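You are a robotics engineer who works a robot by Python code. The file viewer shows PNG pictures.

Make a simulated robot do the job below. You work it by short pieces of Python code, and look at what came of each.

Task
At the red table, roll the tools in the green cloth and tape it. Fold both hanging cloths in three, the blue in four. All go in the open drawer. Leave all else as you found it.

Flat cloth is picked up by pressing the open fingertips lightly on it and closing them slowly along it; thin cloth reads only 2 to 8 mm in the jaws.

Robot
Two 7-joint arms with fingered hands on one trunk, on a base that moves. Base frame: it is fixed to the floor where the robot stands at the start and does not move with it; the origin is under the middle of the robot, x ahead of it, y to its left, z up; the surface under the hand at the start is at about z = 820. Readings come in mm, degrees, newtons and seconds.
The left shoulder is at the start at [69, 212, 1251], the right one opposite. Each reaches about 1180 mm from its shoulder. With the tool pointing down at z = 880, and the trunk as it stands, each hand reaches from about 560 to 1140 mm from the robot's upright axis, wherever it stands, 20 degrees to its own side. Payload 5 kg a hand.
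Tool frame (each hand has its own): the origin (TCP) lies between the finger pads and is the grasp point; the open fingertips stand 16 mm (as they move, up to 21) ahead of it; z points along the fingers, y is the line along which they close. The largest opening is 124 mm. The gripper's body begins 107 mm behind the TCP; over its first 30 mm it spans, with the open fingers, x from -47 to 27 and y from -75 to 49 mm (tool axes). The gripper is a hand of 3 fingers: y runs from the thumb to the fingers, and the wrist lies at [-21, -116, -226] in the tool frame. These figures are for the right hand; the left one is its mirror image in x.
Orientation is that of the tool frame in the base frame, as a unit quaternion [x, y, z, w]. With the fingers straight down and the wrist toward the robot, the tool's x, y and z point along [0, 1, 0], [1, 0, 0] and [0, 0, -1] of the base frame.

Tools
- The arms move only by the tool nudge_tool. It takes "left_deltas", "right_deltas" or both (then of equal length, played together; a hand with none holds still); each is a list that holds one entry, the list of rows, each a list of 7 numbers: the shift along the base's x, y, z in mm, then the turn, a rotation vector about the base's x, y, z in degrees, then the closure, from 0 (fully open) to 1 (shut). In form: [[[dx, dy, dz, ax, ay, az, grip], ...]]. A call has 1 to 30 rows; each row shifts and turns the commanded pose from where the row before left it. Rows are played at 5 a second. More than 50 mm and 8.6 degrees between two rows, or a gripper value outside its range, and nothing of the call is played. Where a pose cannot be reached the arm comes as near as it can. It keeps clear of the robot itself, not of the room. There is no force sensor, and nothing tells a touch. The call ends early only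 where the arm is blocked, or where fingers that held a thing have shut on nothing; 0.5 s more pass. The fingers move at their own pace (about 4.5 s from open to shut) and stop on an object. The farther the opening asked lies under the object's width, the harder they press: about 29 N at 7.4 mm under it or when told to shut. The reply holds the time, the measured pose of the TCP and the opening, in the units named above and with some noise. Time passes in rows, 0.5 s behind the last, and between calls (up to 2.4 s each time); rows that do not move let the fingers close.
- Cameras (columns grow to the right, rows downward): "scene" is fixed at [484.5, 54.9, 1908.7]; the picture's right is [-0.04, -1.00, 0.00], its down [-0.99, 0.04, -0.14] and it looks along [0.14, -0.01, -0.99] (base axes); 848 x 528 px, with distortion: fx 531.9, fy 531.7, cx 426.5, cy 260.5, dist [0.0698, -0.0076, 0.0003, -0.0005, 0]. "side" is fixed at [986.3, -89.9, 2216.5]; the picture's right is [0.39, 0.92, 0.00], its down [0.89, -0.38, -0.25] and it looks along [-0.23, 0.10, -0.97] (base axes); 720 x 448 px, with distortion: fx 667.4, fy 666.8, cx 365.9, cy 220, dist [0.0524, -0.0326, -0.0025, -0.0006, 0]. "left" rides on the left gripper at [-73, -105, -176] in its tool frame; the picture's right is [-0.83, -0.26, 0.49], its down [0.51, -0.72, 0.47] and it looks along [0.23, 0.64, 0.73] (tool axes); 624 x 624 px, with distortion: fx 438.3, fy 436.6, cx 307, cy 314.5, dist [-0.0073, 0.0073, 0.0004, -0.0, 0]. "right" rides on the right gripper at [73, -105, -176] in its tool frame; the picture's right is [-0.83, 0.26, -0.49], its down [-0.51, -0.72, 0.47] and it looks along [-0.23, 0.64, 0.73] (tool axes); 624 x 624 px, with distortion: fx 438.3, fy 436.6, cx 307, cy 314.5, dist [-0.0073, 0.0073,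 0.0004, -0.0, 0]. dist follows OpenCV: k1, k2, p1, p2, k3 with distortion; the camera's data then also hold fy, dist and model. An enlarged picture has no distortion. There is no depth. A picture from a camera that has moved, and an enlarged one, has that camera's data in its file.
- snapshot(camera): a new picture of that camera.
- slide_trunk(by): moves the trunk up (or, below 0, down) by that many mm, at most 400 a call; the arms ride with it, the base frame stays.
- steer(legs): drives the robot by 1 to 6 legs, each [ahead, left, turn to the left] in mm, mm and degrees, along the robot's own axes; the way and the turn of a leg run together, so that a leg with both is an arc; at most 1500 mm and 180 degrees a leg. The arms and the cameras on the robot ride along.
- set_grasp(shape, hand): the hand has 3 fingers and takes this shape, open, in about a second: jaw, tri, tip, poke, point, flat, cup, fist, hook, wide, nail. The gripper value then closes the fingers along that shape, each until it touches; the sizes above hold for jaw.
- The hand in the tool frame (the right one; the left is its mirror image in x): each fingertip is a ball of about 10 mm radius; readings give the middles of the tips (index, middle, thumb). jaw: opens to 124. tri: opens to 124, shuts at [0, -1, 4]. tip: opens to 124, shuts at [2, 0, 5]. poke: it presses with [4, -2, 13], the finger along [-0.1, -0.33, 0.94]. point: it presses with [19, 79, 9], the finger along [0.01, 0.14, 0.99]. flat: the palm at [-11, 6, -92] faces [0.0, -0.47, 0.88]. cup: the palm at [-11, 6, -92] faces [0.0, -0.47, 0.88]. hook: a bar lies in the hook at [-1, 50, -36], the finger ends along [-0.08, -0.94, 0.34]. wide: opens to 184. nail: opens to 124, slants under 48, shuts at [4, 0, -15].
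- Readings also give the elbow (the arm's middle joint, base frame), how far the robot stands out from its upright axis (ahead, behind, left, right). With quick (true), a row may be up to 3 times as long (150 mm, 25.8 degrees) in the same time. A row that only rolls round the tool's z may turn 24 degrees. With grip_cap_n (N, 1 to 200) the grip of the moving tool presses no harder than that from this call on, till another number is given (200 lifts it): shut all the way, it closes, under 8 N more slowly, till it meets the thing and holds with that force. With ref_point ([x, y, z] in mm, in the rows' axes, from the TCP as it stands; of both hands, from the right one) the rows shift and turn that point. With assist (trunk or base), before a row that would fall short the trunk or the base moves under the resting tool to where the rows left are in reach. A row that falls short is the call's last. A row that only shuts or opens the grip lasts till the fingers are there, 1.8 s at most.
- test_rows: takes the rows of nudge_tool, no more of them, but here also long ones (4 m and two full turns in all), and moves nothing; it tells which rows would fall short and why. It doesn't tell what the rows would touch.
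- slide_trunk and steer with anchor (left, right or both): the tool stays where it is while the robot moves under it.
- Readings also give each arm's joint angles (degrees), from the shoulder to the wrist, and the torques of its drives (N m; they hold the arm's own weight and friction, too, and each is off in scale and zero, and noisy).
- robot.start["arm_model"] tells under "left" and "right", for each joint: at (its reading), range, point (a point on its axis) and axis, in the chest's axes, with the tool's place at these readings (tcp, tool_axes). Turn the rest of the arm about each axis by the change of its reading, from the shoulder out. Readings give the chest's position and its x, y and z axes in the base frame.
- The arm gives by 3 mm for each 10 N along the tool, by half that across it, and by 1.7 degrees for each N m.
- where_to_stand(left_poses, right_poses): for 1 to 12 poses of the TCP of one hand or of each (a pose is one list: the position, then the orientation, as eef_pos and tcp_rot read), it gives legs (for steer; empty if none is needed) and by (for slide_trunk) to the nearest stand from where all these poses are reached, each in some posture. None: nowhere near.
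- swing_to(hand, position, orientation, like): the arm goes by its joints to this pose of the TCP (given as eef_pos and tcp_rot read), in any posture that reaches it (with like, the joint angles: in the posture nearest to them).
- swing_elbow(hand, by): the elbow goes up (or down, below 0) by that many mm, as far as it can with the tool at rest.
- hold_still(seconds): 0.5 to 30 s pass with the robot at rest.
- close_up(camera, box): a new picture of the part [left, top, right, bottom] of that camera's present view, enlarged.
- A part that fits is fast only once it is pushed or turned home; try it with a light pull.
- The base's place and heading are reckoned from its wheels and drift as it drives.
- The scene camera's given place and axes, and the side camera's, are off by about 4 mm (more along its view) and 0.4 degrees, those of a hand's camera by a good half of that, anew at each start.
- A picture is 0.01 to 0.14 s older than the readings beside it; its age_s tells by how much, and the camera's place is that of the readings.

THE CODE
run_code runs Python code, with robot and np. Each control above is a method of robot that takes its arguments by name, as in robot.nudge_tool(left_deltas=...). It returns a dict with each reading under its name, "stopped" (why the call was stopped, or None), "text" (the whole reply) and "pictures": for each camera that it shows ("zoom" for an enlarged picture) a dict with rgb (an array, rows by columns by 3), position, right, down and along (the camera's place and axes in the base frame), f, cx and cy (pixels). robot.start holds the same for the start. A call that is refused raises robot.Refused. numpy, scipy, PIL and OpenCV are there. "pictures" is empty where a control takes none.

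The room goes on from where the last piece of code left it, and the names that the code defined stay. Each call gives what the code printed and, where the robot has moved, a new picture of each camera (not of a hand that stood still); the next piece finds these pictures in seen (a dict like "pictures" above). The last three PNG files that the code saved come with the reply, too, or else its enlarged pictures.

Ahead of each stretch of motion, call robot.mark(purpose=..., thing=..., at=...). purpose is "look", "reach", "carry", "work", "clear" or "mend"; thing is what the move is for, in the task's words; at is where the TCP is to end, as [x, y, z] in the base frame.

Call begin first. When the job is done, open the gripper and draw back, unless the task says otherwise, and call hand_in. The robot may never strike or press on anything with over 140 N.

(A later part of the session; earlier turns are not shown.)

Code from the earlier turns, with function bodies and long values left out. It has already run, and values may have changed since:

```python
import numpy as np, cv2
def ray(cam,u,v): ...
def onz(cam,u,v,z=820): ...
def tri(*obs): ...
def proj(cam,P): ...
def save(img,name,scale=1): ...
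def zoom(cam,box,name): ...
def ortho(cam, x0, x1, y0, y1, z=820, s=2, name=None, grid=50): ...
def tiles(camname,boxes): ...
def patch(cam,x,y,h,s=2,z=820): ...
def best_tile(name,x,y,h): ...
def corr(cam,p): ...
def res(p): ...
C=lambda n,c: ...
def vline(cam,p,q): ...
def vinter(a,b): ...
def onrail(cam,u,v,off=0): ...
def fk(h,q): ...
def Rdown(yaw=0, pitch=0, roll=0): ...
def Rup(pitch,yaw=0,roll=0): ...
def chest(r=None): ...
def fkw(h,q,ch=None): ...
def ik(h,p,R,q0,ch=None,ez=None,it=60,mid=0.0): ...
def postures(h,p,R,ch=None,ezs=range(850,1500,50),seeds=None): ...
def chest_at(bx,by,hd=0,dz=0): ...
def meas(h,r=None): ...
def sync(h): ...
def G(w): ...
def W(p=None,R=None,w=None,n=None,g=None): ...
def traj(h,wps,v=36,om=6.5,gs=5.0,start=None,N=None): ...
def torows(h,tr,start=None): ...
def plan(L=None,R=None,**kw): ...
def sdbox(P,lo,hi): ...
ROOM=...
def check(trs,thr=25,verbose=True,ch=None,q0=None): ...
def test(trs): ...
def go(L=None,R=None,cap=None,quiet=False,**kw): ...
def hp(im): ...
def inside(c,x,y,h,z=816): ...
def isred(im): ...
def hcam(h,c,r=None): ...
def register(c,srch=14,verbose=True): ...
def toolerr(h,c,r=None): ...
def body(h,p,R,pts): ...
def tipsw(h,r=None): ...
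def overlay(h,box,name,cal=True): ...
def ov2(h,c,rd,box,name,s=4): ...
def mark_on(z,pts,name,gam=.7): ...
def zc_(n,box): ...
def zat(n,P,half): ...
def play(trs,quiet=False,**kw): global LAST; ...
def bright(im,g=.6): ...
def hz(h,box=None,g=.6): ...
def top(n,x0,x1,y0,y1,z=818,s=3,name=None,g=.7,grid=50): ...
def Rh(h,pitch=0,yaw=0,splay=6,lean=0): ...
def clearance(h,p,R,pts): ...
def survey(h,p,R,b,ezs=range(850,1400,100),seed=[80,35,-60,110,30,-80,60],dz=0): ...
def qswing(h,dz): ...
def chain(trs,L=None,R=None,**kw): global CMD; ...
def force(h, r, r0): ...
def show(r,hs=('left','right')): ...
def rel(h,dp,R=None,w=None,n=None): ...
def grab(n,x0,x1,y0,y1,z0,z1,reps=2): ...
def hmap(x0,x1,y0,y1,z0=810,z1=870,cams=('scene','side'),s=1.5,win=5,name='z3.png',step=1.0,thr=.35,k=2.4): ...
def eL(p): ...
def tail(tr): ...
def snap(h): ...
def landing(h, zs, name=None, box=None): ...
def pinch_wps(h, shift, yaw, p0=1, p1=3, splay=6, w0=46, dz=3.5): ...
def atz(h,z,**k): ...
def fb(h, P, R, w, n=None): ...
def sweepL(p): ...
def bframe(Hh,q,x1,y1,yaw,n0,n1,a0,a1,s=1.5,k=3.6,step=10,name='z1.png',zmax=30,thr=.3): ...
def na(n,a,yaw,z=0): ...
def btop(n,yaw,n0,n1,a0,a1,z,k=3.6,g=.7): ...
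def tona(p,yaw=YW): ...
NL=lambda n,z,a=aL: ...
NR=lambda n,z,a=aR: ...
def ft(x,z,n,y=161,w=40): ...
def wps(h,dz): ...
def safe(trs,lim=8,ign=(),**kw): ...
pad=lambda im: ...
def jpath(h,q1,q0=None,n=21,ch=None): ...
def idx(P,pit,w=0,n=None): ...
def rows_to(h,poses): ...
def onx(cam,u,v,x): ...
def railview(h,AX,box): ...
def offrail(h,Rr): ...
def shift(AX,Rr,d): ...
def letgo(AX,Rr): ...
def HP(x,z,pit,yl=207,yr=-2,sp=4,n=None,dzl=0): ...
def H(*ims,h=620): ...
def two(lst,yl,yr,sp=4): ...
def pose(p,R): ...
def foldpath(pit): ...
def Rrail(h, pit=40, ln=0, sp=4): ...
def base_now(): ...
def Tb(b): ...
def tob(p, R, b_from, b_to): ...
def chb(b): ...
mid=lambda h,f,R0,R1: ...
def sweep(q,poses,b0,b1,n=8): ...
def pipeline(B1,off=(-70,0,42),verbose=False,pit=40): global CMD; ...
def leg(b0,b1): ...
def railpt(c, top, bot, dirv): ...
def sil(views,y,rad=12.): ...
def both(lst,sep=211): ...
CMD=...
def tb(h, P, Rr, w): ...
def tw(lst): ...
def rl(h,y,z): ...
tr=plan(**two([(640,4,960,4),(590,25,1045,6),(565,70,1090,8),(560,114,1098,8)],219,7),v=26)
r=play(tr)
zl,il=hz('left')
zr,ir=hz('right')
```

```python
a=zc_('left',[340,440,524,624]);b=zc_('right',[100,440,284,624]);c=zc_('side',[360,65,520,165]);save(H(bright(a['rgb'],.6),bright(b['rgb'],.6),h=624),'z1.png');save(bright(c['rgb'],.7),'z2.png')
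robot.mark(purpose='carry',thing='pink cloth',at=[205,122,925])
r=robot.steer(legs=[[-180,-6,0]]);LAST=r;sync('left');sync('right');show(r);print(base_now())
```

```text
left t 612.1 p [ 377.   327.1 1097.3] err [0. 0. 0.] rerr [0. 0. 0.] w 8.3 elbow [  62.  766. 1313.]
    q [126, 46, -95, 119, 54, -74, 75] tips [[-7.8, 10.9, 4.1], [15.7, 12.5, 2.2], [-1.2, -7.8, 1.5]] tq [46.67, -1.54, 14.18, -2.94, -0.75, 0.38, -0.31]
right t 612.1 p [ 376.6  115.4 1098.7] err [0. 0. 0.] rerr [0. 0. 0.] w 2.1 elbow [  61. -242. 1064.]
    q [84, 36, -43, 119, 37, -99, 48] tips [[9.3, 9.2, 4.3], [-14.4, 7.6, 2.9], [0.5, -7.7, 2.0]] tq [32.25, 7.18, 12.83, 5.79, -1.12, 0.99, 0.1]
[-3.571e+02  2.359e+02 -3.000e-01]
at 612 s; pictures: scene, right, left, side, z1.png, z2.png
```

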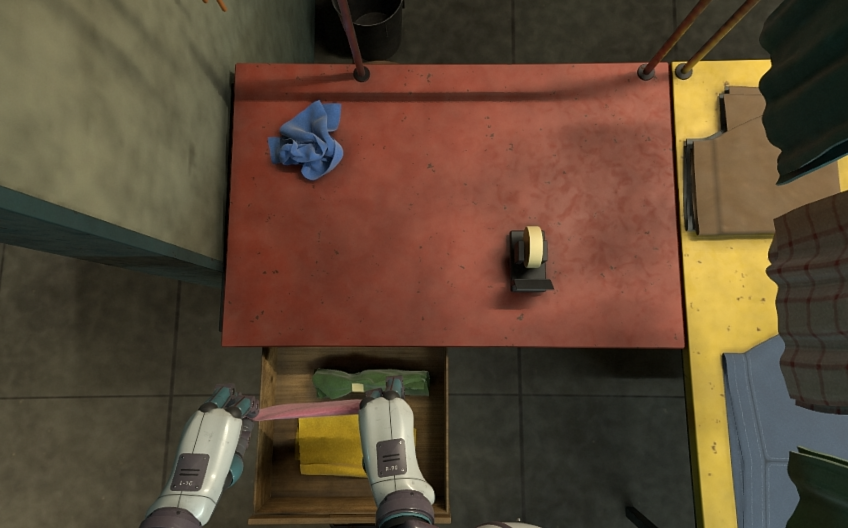

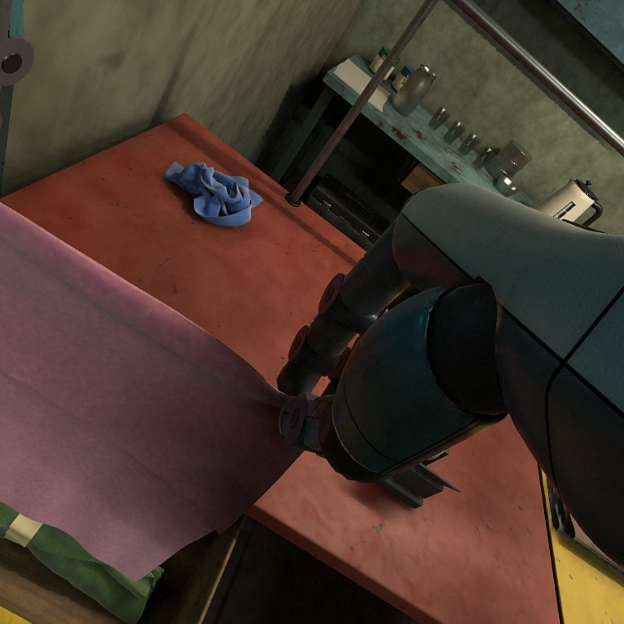

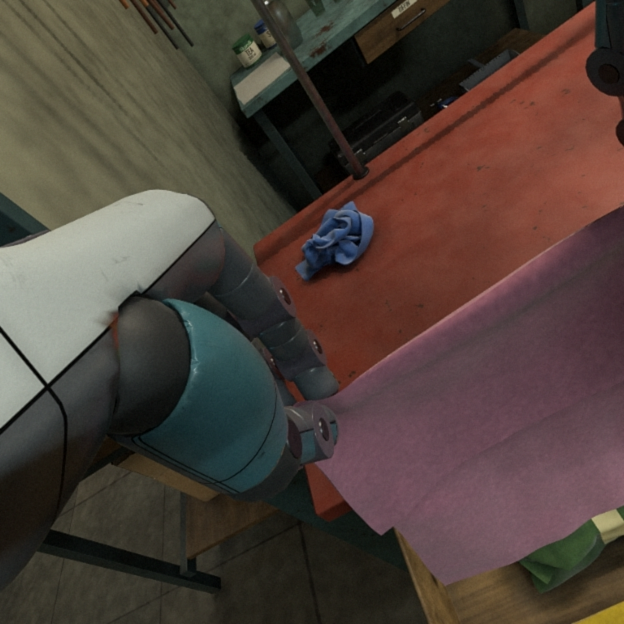

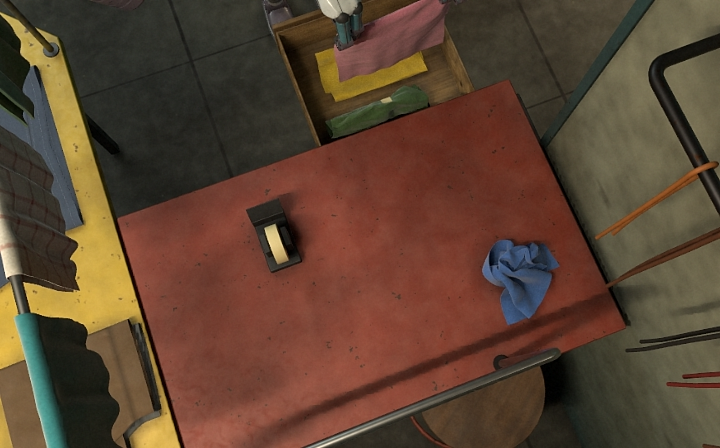

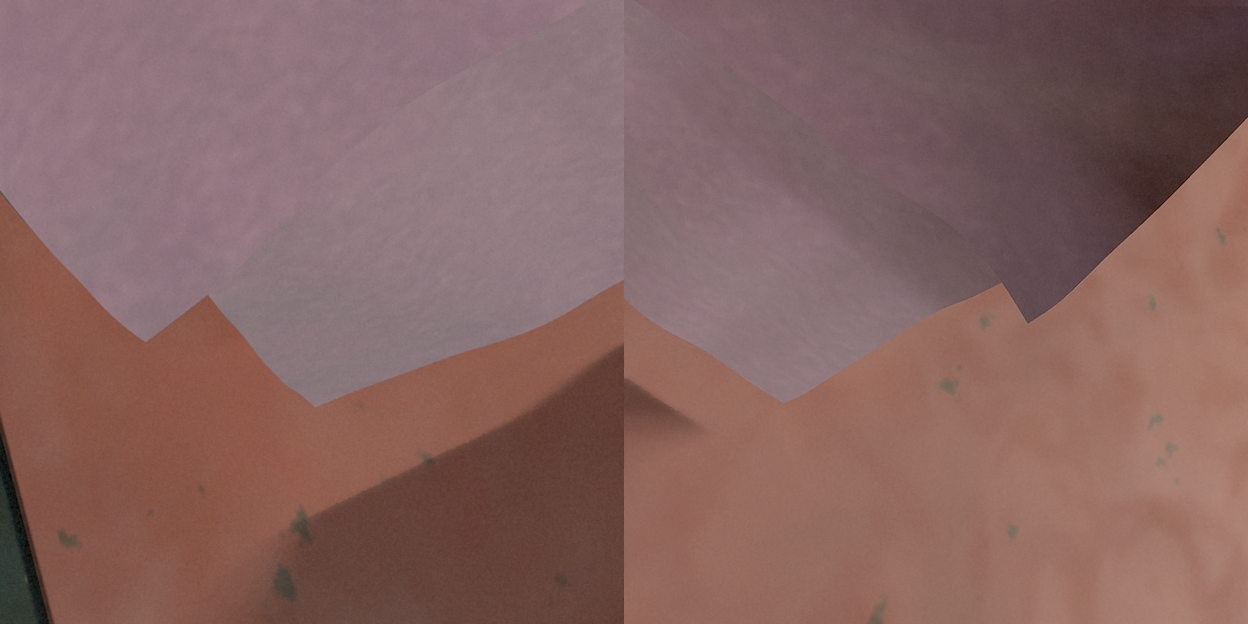

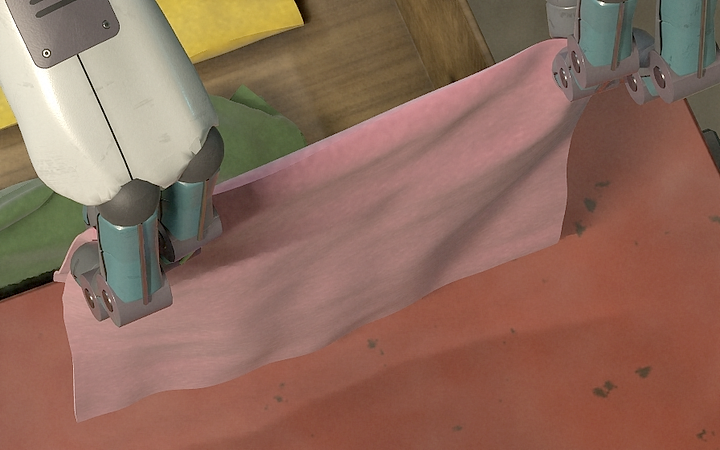

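```python
print('L bottom',tri((a,316,407),(c,559,241)),'R bottom',tri((b,785-624,403),(c,77,422)),'R flap',tri((b,1028-624,324),(c,54,279)))
print('L flap on x',[onx(a,146,342,x).round() for x in(548,556)])
zl=zc_('left',[270,470,390,590]);zl2=zc_('left',[520,480,624,584]);zr=zc_('right',[0,480,110,590]);save(H(bright(zl['rgb'],.6),bright(zl2['rgb'],.6),bright(zr['rgb'],.6),h=416),'z1.png')
```

```text
L bottom (array([554.7, 367.6, 848.3]), [0.1, 0.1]) R bottom (array([544.1, 113.7, 840.1]), [3.0, 3.0]) R flap (array([529. , 108. , 992.8]), [2.3, 2.3])
L flap on x [array([548., 370., 952.]), array([556., 377., 931.])]
at 615 s; pictures: z1.png
```

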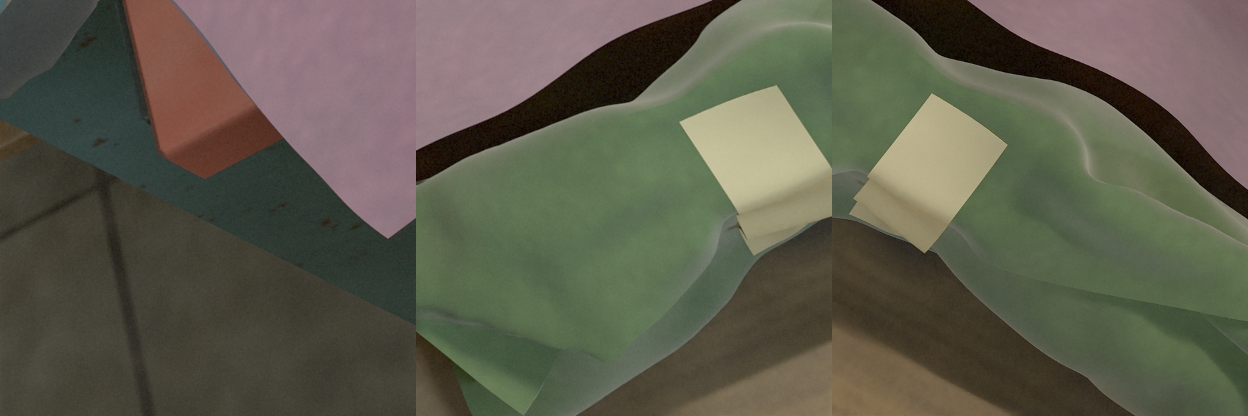

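```python
print(onz(zl2,264*1.5,122*1.5,697).round(1),onz(zr,100*1.5,93*1.5,697).round(1),'map 383.7 229.1')
tr=plan(**two([(300,0,1045,5),(238,0,985,2),(206,0,945,0,2.5),(212,0,920,0,2),(250,0,888,0,3)],328,116),v=26)
safe(tr,lim=15,thr=50);r=play(tr)
im=top('scene',100,480,20,430,z=668,s=2.0,name='z2.png',g=.55)
save(H(bright(snap('left')['rgb'],.55),bright(snap('right')['rgb'],.55)),'z1.png')
```

```text
[394.5 225.1 697. ] [395.8 220.7 697. ] map 383.7 229.1
left N 16 near: {} unreach [] elbow [  53.  780. 1217.] q [ 111.   48. -105.  130.   37.  -74.   89.]
right N 16 near: {} unreach [] elbow [ -53. -289.  976.] q [ 63.  44. -49. 130.  28. -92.  57.]
arm-arm (40, 'cam', 'cam', 0)
left t 620.1 p [249.1 328.7 888.5] err [-0.9  0.7  0.5] rerr [ 0.   0.  -0.1] w 8.3 elbow [  51.  780. 1217.]
    q [111, 48, -105, 130, 38, -74, 89] tips [[-7.8, 10.9, 4.1], [15.7, 12.5, 2.2], [-1.2, -7.8, 1.5]] tq [40.61, 1.83, 12.24, 2.86, -0.78, 0.1, -0.31]
right t 620.1 p [249.5 116.2 890.9] err [-0.5  0.2  0.9] rerr [0.1 0.1 0.1] w 2.1 elbow [ -55. -287.  973.]
    q [62, 43, -49, 130, 28, -92, 56] tips [[9.3, 9.2, 4.3], [-14.4, 7.6, 2.9], [0.5, -7.7, 2.0]] tq [23.7, 13.59, 11.8, 10.34, -1.15, 0.88, 0.22]
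at 621 s; pictures: scene, right, left, side, z2.png, z1.png
```

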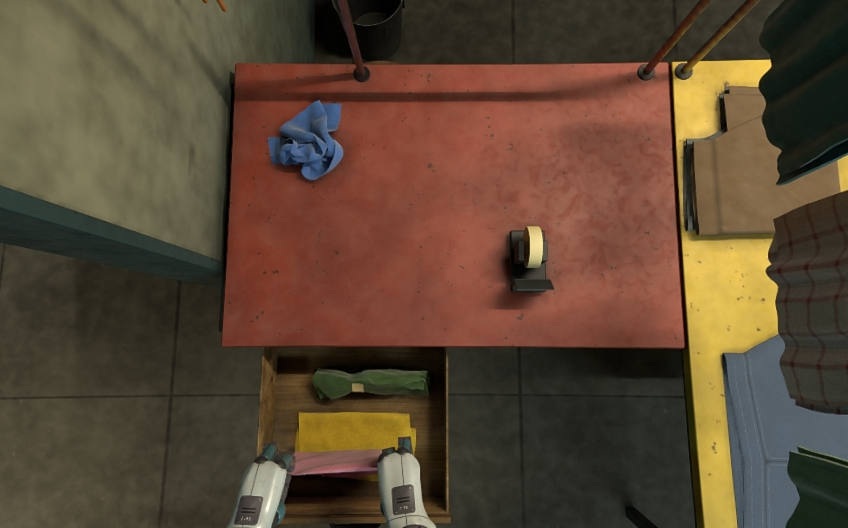

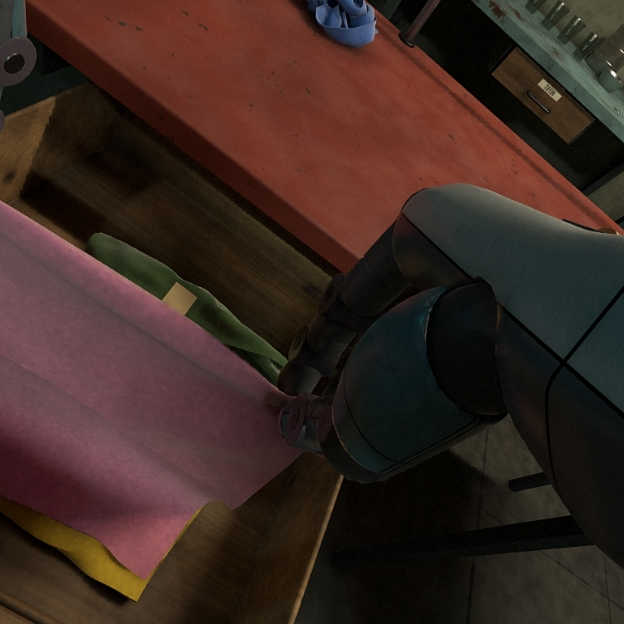

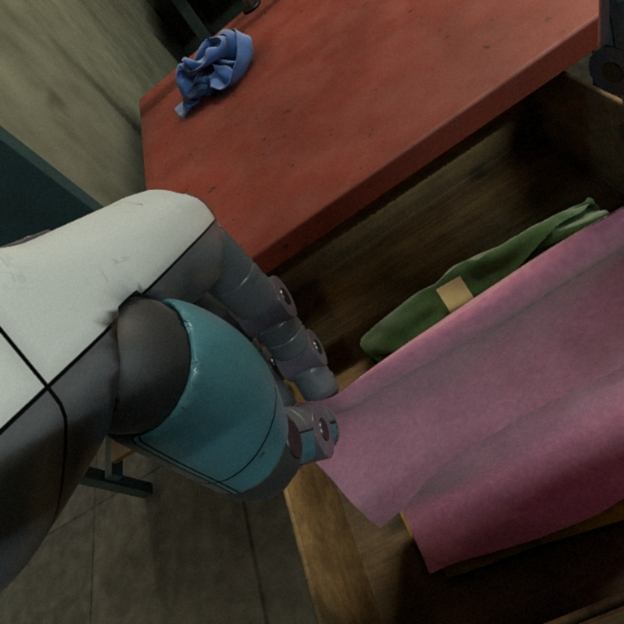

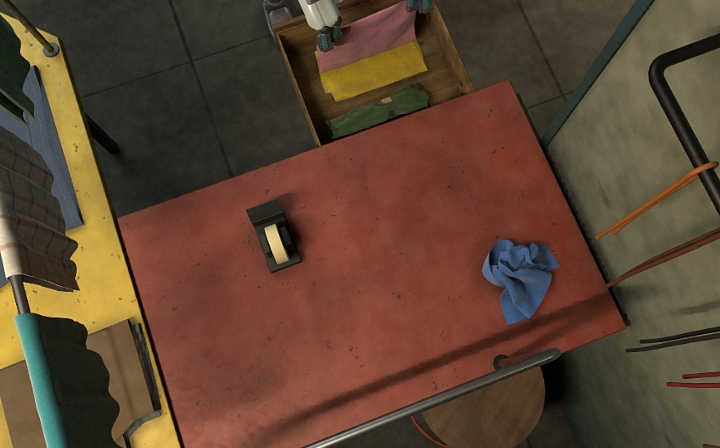

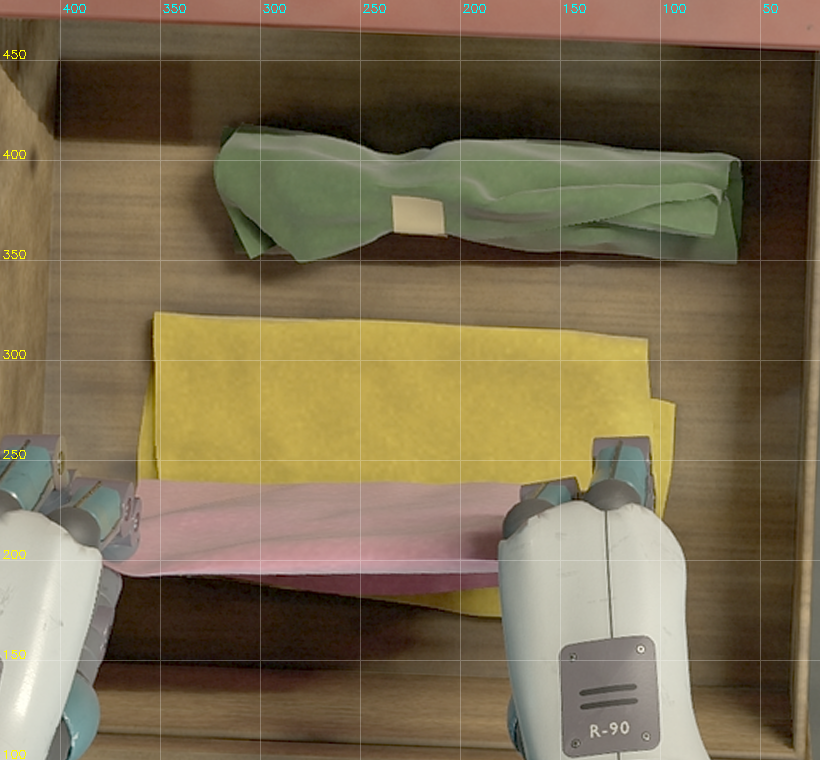

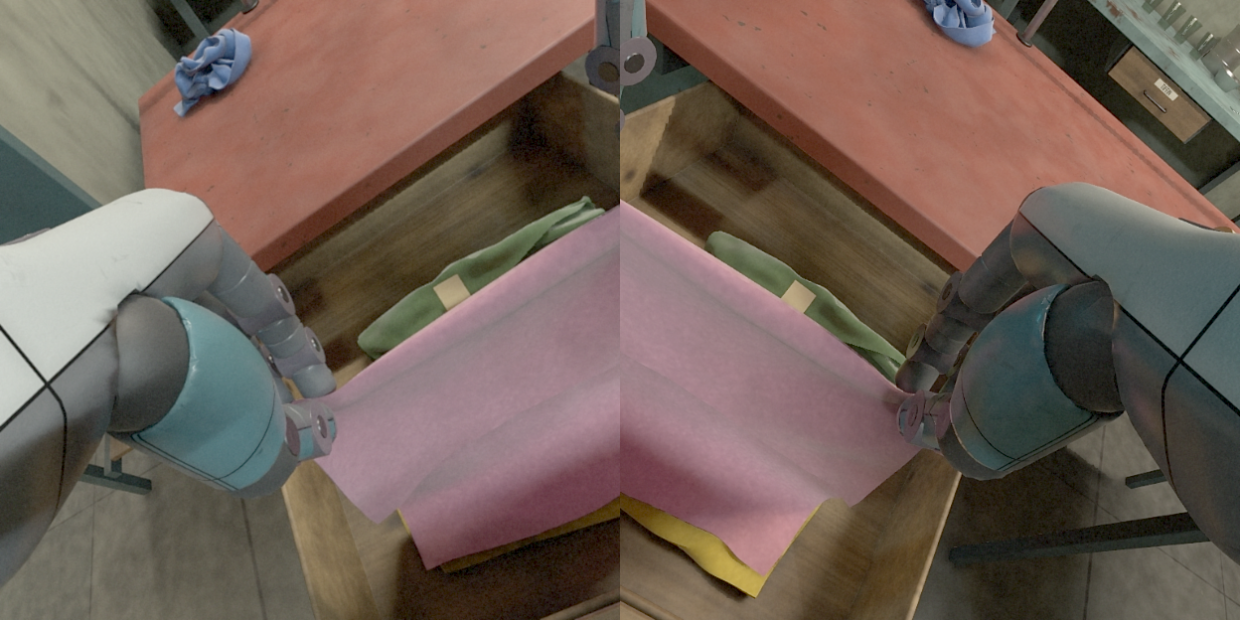

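```python
cl=hcam('left',snap('left'));cr=hcam('right',snap('right'))
print([onz(cl,u,v,676).round() for u,v in[(430,572),(520,544),(610,512)]],[onz(cr,u,v,680).round() for u,v in[(141,577),(95,538),(10,502)]])
robot.mark(purpose='work',thing='pink cloth, second fold in the drawer',at=[222,120,700])
tr=plan(**two([(303,2,884,0,3),(334,4,842,0,2.5),(354,5,800,0,3)],328,116));safe(tr,lim=15,thr=50);r=play(tr)
im=top('scene',100,480,20,430,z=670,s=2.0,name='z2.png',g=.55)
save(H(bright(snap('left')['rgb'],.55),bright(snap('right')['rgb'],.55)),'z1.png')
c=zc_('side',[300,10,470,116]);save(bright(c['rgb'],.6),'z3.png')
```

```text
[array([199., 361., 676.]), array([189., 291., 676.]), array([182., 227., 676.])] [array([180., 111., 680.]), array([189., 155., 680.]), array([185., 218., 680.])]
left N 9 near: {} unreach [] elbow [  77.  745. 1179.] q [ 106.   43. -107.  111.   35.  -62.   84.]
right N 9 near: {} unreach [] elbow [ -35. -247.  952.] q [ 63.  38. -52. 111.  24. -79.  50.]
arm-arm (41, 'cam', 'cam', 0)
left t 623.0 p [353.2 332.5 801.2] err [-0.8 -0.5  1.2] rerr [ 0.1 -0.1 -0.1] w 8.3 elbow [  77.  745. 1180.]
    q [106, 43, -107, 111, 35, -62, 84] tips [[-7.8, 10.9, 4.1], [15.7, 12.5, 2.2], [-1.2, -7.8, 1.5]] tq [46.73, 2.91, 13.66, 3.48, -0.68, 0.22, -0.27]
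right t 623.0 p [353.4 121.1 803.1] err [-0.6  0.1  1.1] rerr [0.1 0.1 0.1] w 2.1 elbow [ -34. -249.  954.]
    q [64, 38, -52, 111, 25, -79, 50] tips [[9.3, 9.2, 4.3], [-14.4, 7.6, 2.9], [0.5, -7.7, 2.0]] tq [27.6, 10.65, 12.77, 12.76, -0.99, 1.11, 0.18]
at 624 s; pictures: scene, right, left, side, z2.png, z1.png, z3.png
```

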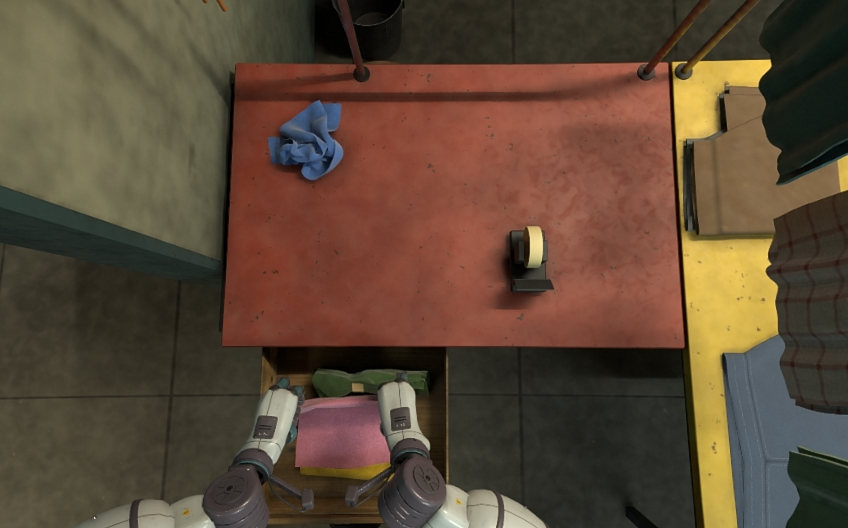

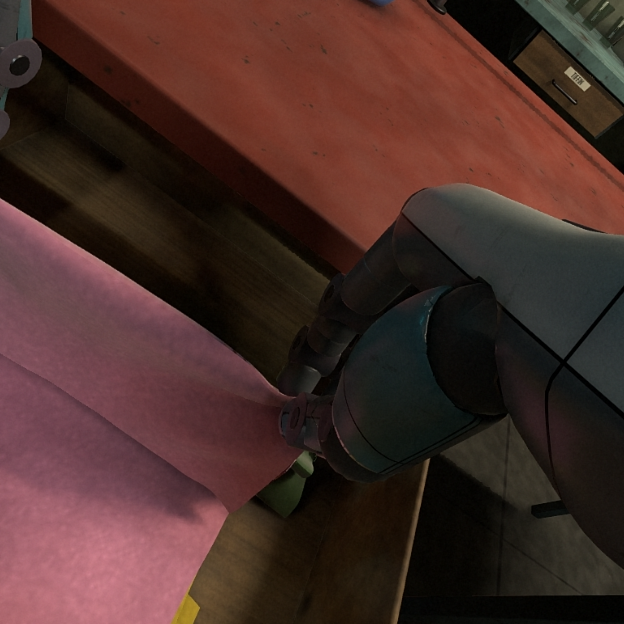

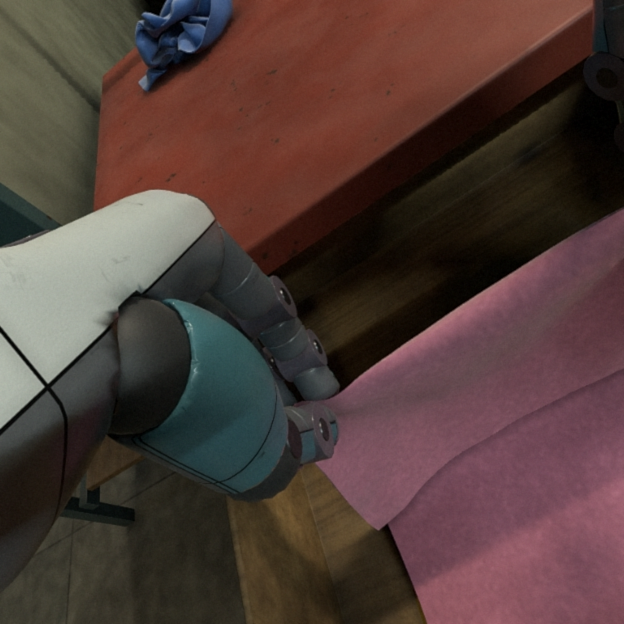

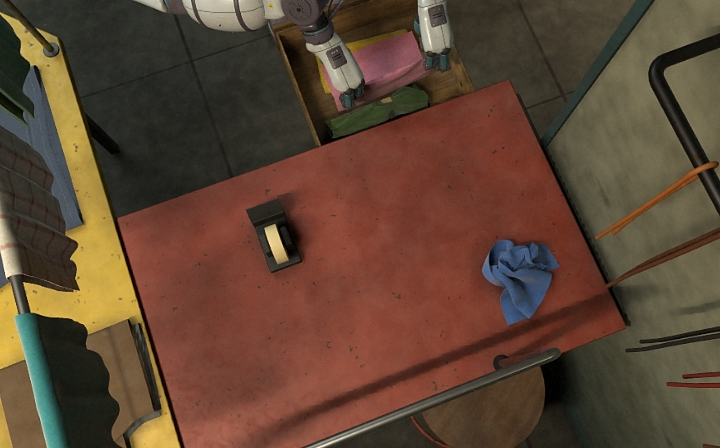

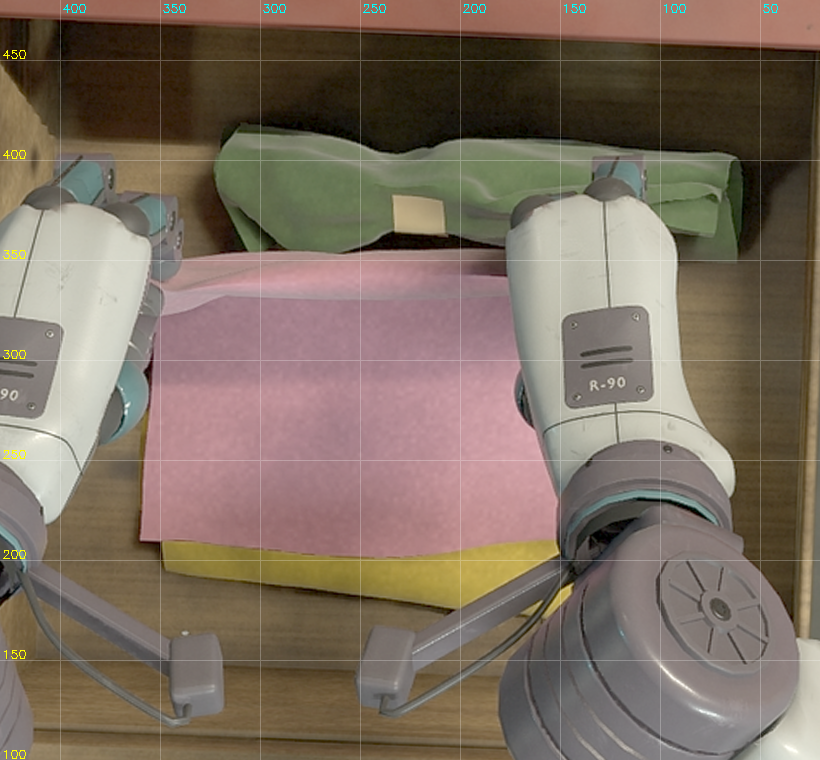

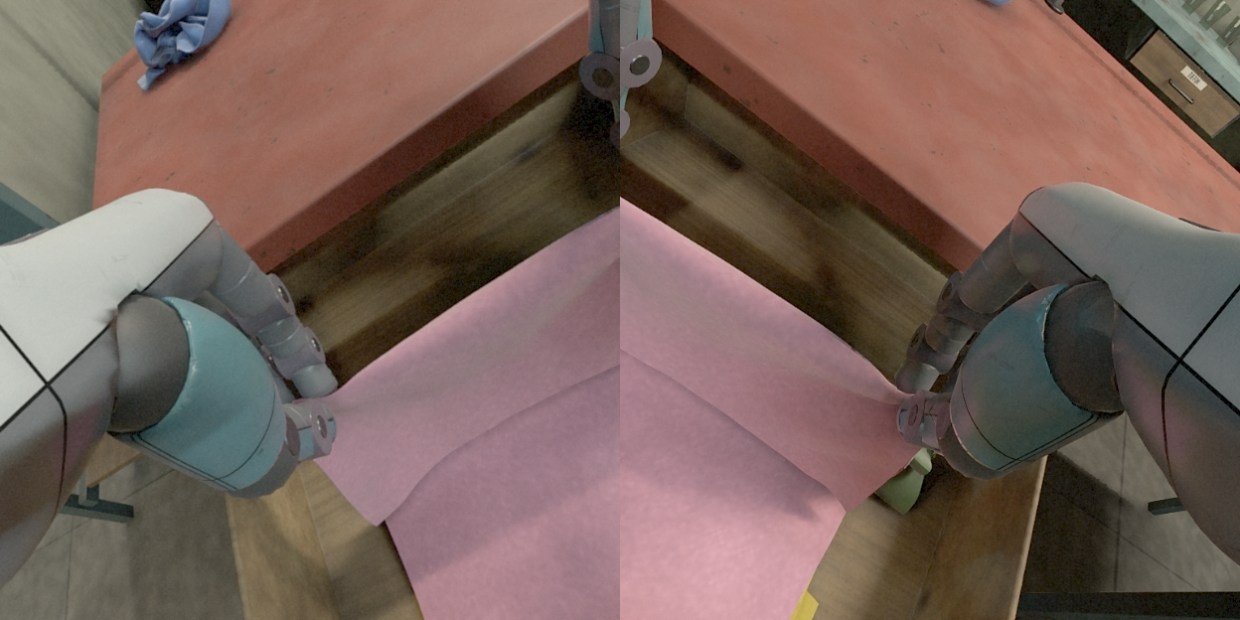

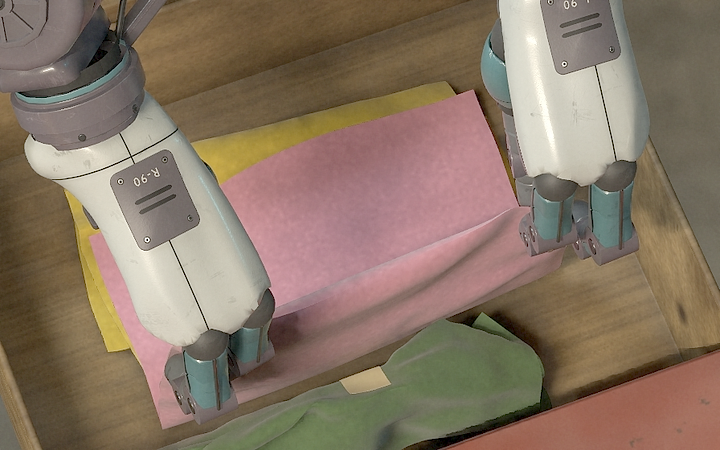

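```python
print(CMD['left'][0],CMD['right'][0],CMD['left'][2],CMD['right'][2])
print(base_now())
a=snap('left');b=snap('right')
save(H(a['rgb'],b['rgb'],h=624),'a.png')
```

```text
[354. 333. 800.] [354. 121. 802.] 1.0 1.0
[-3.571e+02  2.359e+02 -3.000e-01]
at 624 s; pictures: a.png
```

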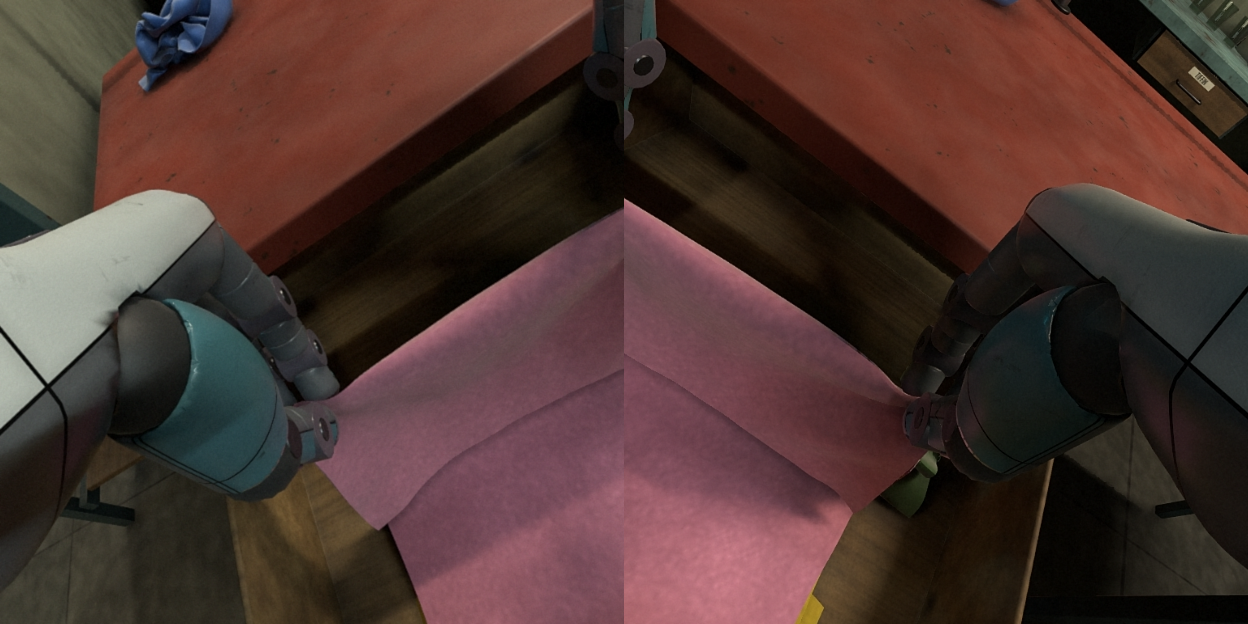

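```python
print(ROOM)
s=snap('scene');d=snap('side')
save(H(bright(s['rgb'],.7),bright(d['rgb'],.7),h=448),'a.png')
```

```text
{'table': ([457, -435, 780], [1057, 490, 816]), 'ytable': ([20, -1100, 780], [1060, -440, 835]), 'wall': ([595, 515, 0], [3000, 560, 2500]), 'sidecloth': ([100, -490, 1060], [1000, -440, 1310]), 'rail': ([1015, -385, 1226], [1045, 220, 1250]), 'postL': ([1022, 208, 816], [1044, 230, 1300]), 'postR': ([1022, -395, 816], [1044, -373, 1300]), 'postY': ([1022, -473, 816], [1044, -451, 1300]), 'postY2': ([20, -475, 816], [42, -453, 1300]), 'strap': ([880, 320, 1235], [1400, 370, 1800]), 'disp': ([562, -163, 816], [695, -88, 915]), 'tape': ([556, -163, 816], [600, -86, 900]), 'drR': ([110, 28, 640], [460, 42, 762]), 'drL': ([110, 424, 640], [460, 440, 762]), 'drF': ([108, 28, 630], [131, 440, 775])}
at 624 s; pictures: a.png
```

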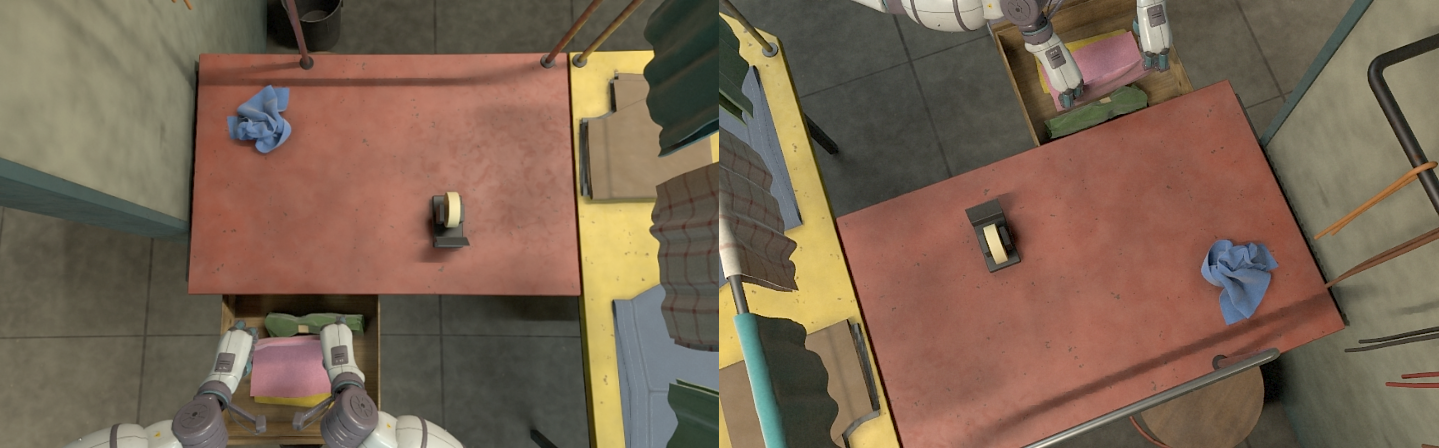

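```python
robot.mark(purpose='work',thing='pink cloth: lay the second fold over',at=[226,333,700])
tr=plan(**two([(305,5,786,-2),(264,5,758,-4),(236,5,722,-6)],328,116),v=26)
safe(tr,lim=12,thr=40)
r=play(tr,grip_cap_n=12)
a=top('scene',120,440,40,420,z=672,s=2)
b=top('side',120,440,40,420,z=672,s=2)
save(H(a,b,h=620),'a.png')
```

```text
left N 8 near: {} unreach [] elbow [  53.  758. 1135.] q [  99.   45. -110.  118.   29.  -65.   91.]
right N 8 near: {} unreach [] elbow [-101. -275.  929.] q [ 53.  42. -55. 119.  21. -79.  56.]
arm-arm (41, 'cam', 'cam', 0)
left t 625.7 p [234.8 333.2 723.4] err [-1.2  0.2  1.4] rerr [ 0.   0.  -0.1] w 8.3 elbow [  53.  758. 1136.]
    q [99, 45, -110, 119, 29, -65, 91] tips [[-7.8, 10.9, 4.1], [15.7, 12.5, 2.2], [-1.2, -7.8, 1.5]] tq [40.99, 3.19, 11.87, 5.8, -0.43, 0.26, -0.35]
right t 625.7 p [235.1 120.9 724.5] err [-0.9 -0.1  0.5] rerr [ 0.   0.1 -0. ] w 2.1 elbow [-100. -276.  930.]
    q [54, 42, -55, 119, 21, -79, 56] tips [[9.3, 9.2, 4.3], [-14.4, 7.6, 2.9], [0.5, -7.7, 2.0]] tq [22.84, 11.58, 10.9, 13.3, -0.72, 0.7, 0.21]
at 626 s; pictures: scene, right, left, side, a.png
```

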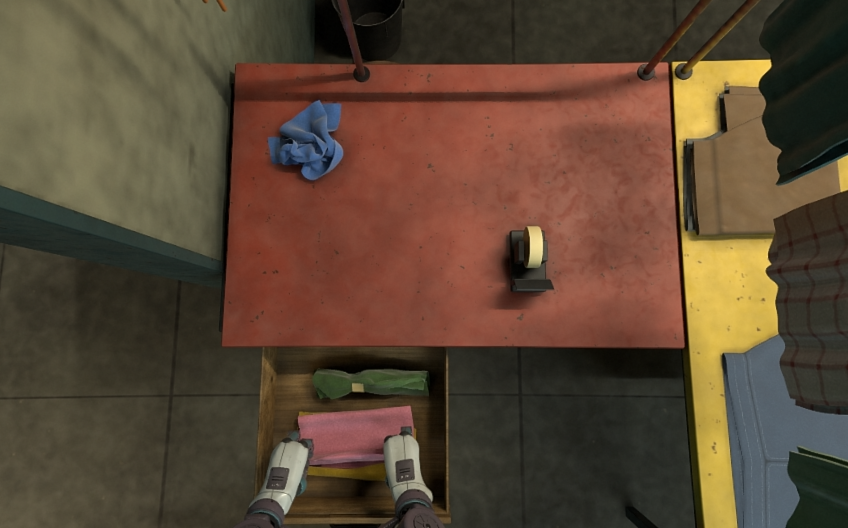

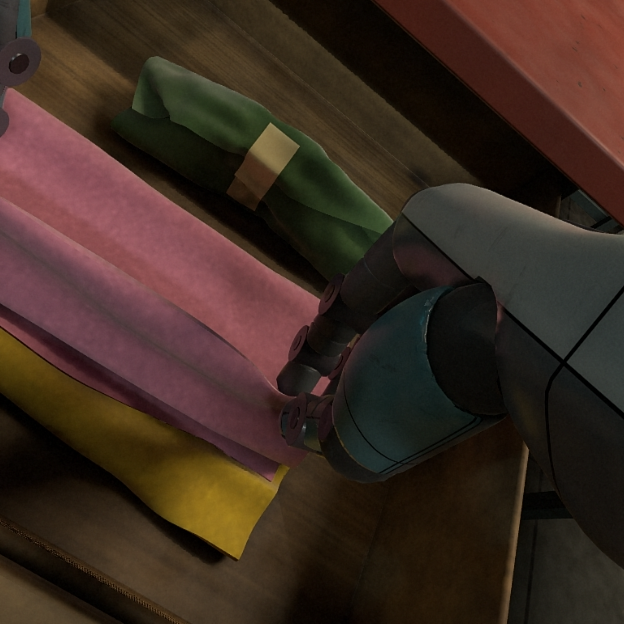

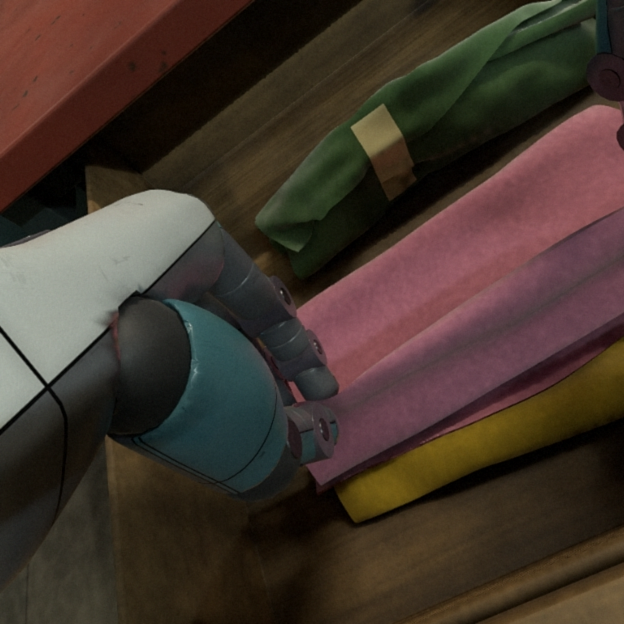

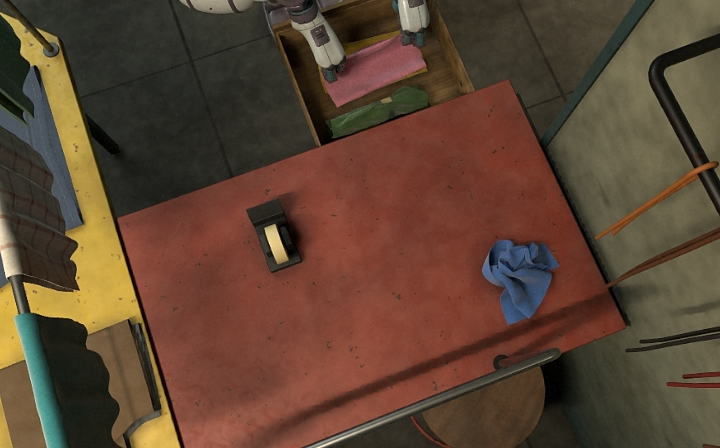

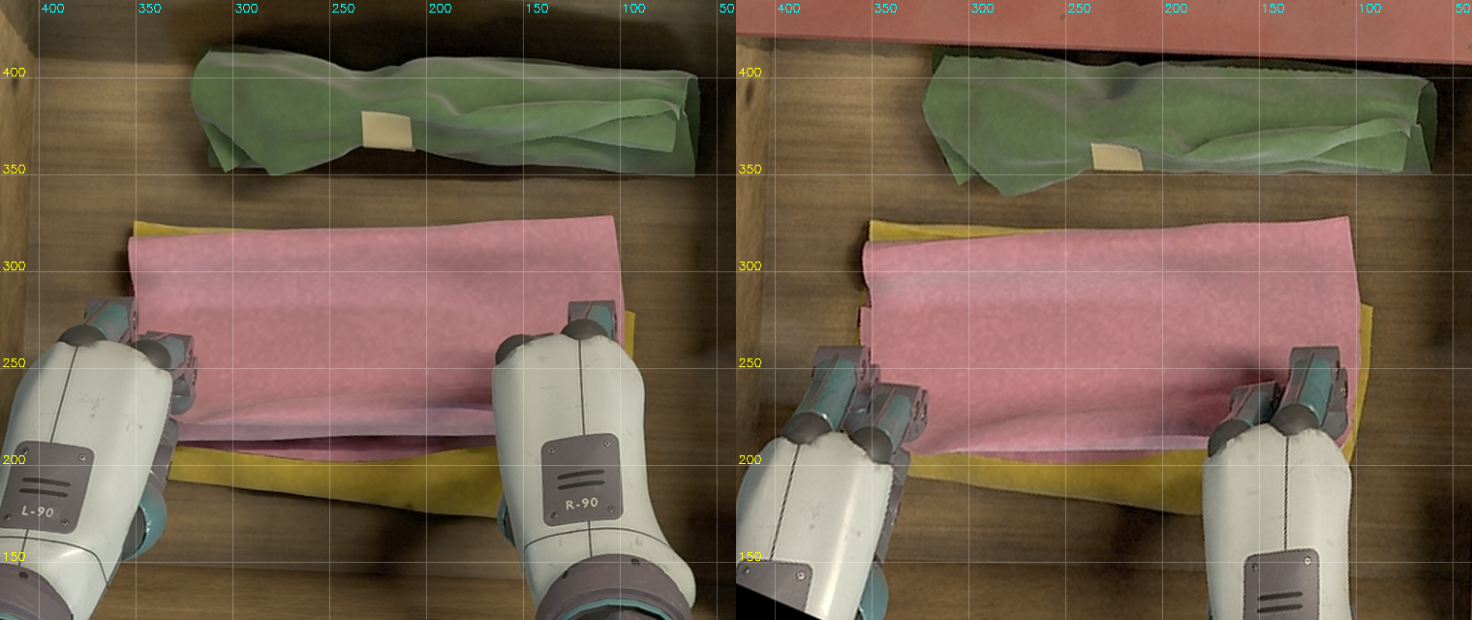

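```python
def tww(lst):
    L=[];R=[]
    for e in lst:
        x,yl,yr,z,pit,w=e[:6];n=e[6] if len(e)>6 else None
        L.append(W([x,yl,z],Rh('left',pit,0,4),w=w,n=n));R.append(W([x,yr,z+2],Rh('right',pit,0,4),w=w,n=n))
    return dict(L=L,R=R)
tr=plan(**tww([(231,333,121,699,-7,None,3)]))
safe(tr,lim=12,thr=40)
r=play(tr,grip_cap_n=12)
robot.mark(purpose='clear',thing='pink cloth',at=[200,333,760])
tr=plan(**tww([(231,333,121,699,-7,0.1,1),(220,333,121,699,-8,22,5)]))
safe(tr,lim=12,thr=40)
r=play(tr,grip_cap_n=12)
a=hz('left')[1];b=hz('right')[1]
save(H(a,b,h=620),'a.png')
```

```text
left N 3 near: {'drF': (34, 'thumb', 2)} unreach [] elbow [  54.  753. 1124.] q [  97.   44. -111.  117.   28.  -64.   91.]
right N 3 near: {} unreach [] elbow [-106. -273.  924.] q [ 52.  41. -56. 117.  20. -78.  56.]
arm-arm (41, 'cam', 'cam', 0)
left t 627.0 p [229.7 332.6 700.3] err [-1.3 -0.4  1.3] rerr [ 0.1  0.1 -0.1] w 8.3 elbow [  52.  754. 1122.]
    q [97, 44, -110, 117, 28, -64, 91] tips [[-7.8, 10.9, 4.1], [15.7, 12.5, 2.2], [-1.2, -7.8, 1.5]] tq [41.39, 3.48, 11.39, 6.37, -0.58, 0.25, -0.31]
right t 627.0 p [229.8 121.3 702.5] err [-1.2  0.3  1.5] rerr [ 0.1  0.1 -0. ] w 2.1 elbow [-107. -273.  923.]
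    q [52, 42, -55, 117, 20, -78, 56] tips [[9.3, 9.2, 4.3], [-14.4, 7.6, 2.9], [0.5, -7.7, 2.0]] tq [21.84, 13.18, 10.49, 14.35, -0.82, 0.78, 0.19]
left N 6 near: {'drF': (24, 'thumb', 5)} unreach [] elbow [  50.  756. 1121.] q [  97.   44. -111.  118.   29.  -64.   91.]
right N 6 near: {'drF': (33, 'thumb', 5)} unreach [] elbow [-110. -275.  923.] q [ 52.  42. -56. 118.  21. -79.  57.]
arm-arm (41, 'cam', 'cam', 0)
left t 628.6 p [219.  333.1 699.4] err [-1.   0.1  0.4] rerr [ 0.2  0.  -0.2] w 22.1 elbow [  52.  755. 1124.]
    q [97, 44, -111, 118, 28, -64, 91] tips [[-8.0, 21.1, 4.9], [16.4, 19.9, 4.6], [-0.1, -21.8, 2.8]] tq [40.77, 3.98, 11.83, 6.31, -0.41, 0.21, -0.38]
right t 628.6 p [219.2 121.3 702.1] err [-0.8  0.3  1.1] rerr [0.1 0.2 0.1] w 22.4 elbow [-111. -275.  924.]
    q [52, 42, -55, 118, 21, -78, 56] tips [[9.4, 19.7, 4.6], [-15.4, 19.7, 3.6], [0.2, -21.3, 3.0]] tq [21.95, 12.78, 11.47, 14.28, -0.65, 0.79, 0.01]
at 629 s; pictures: scene, right, left, side, a.png
```

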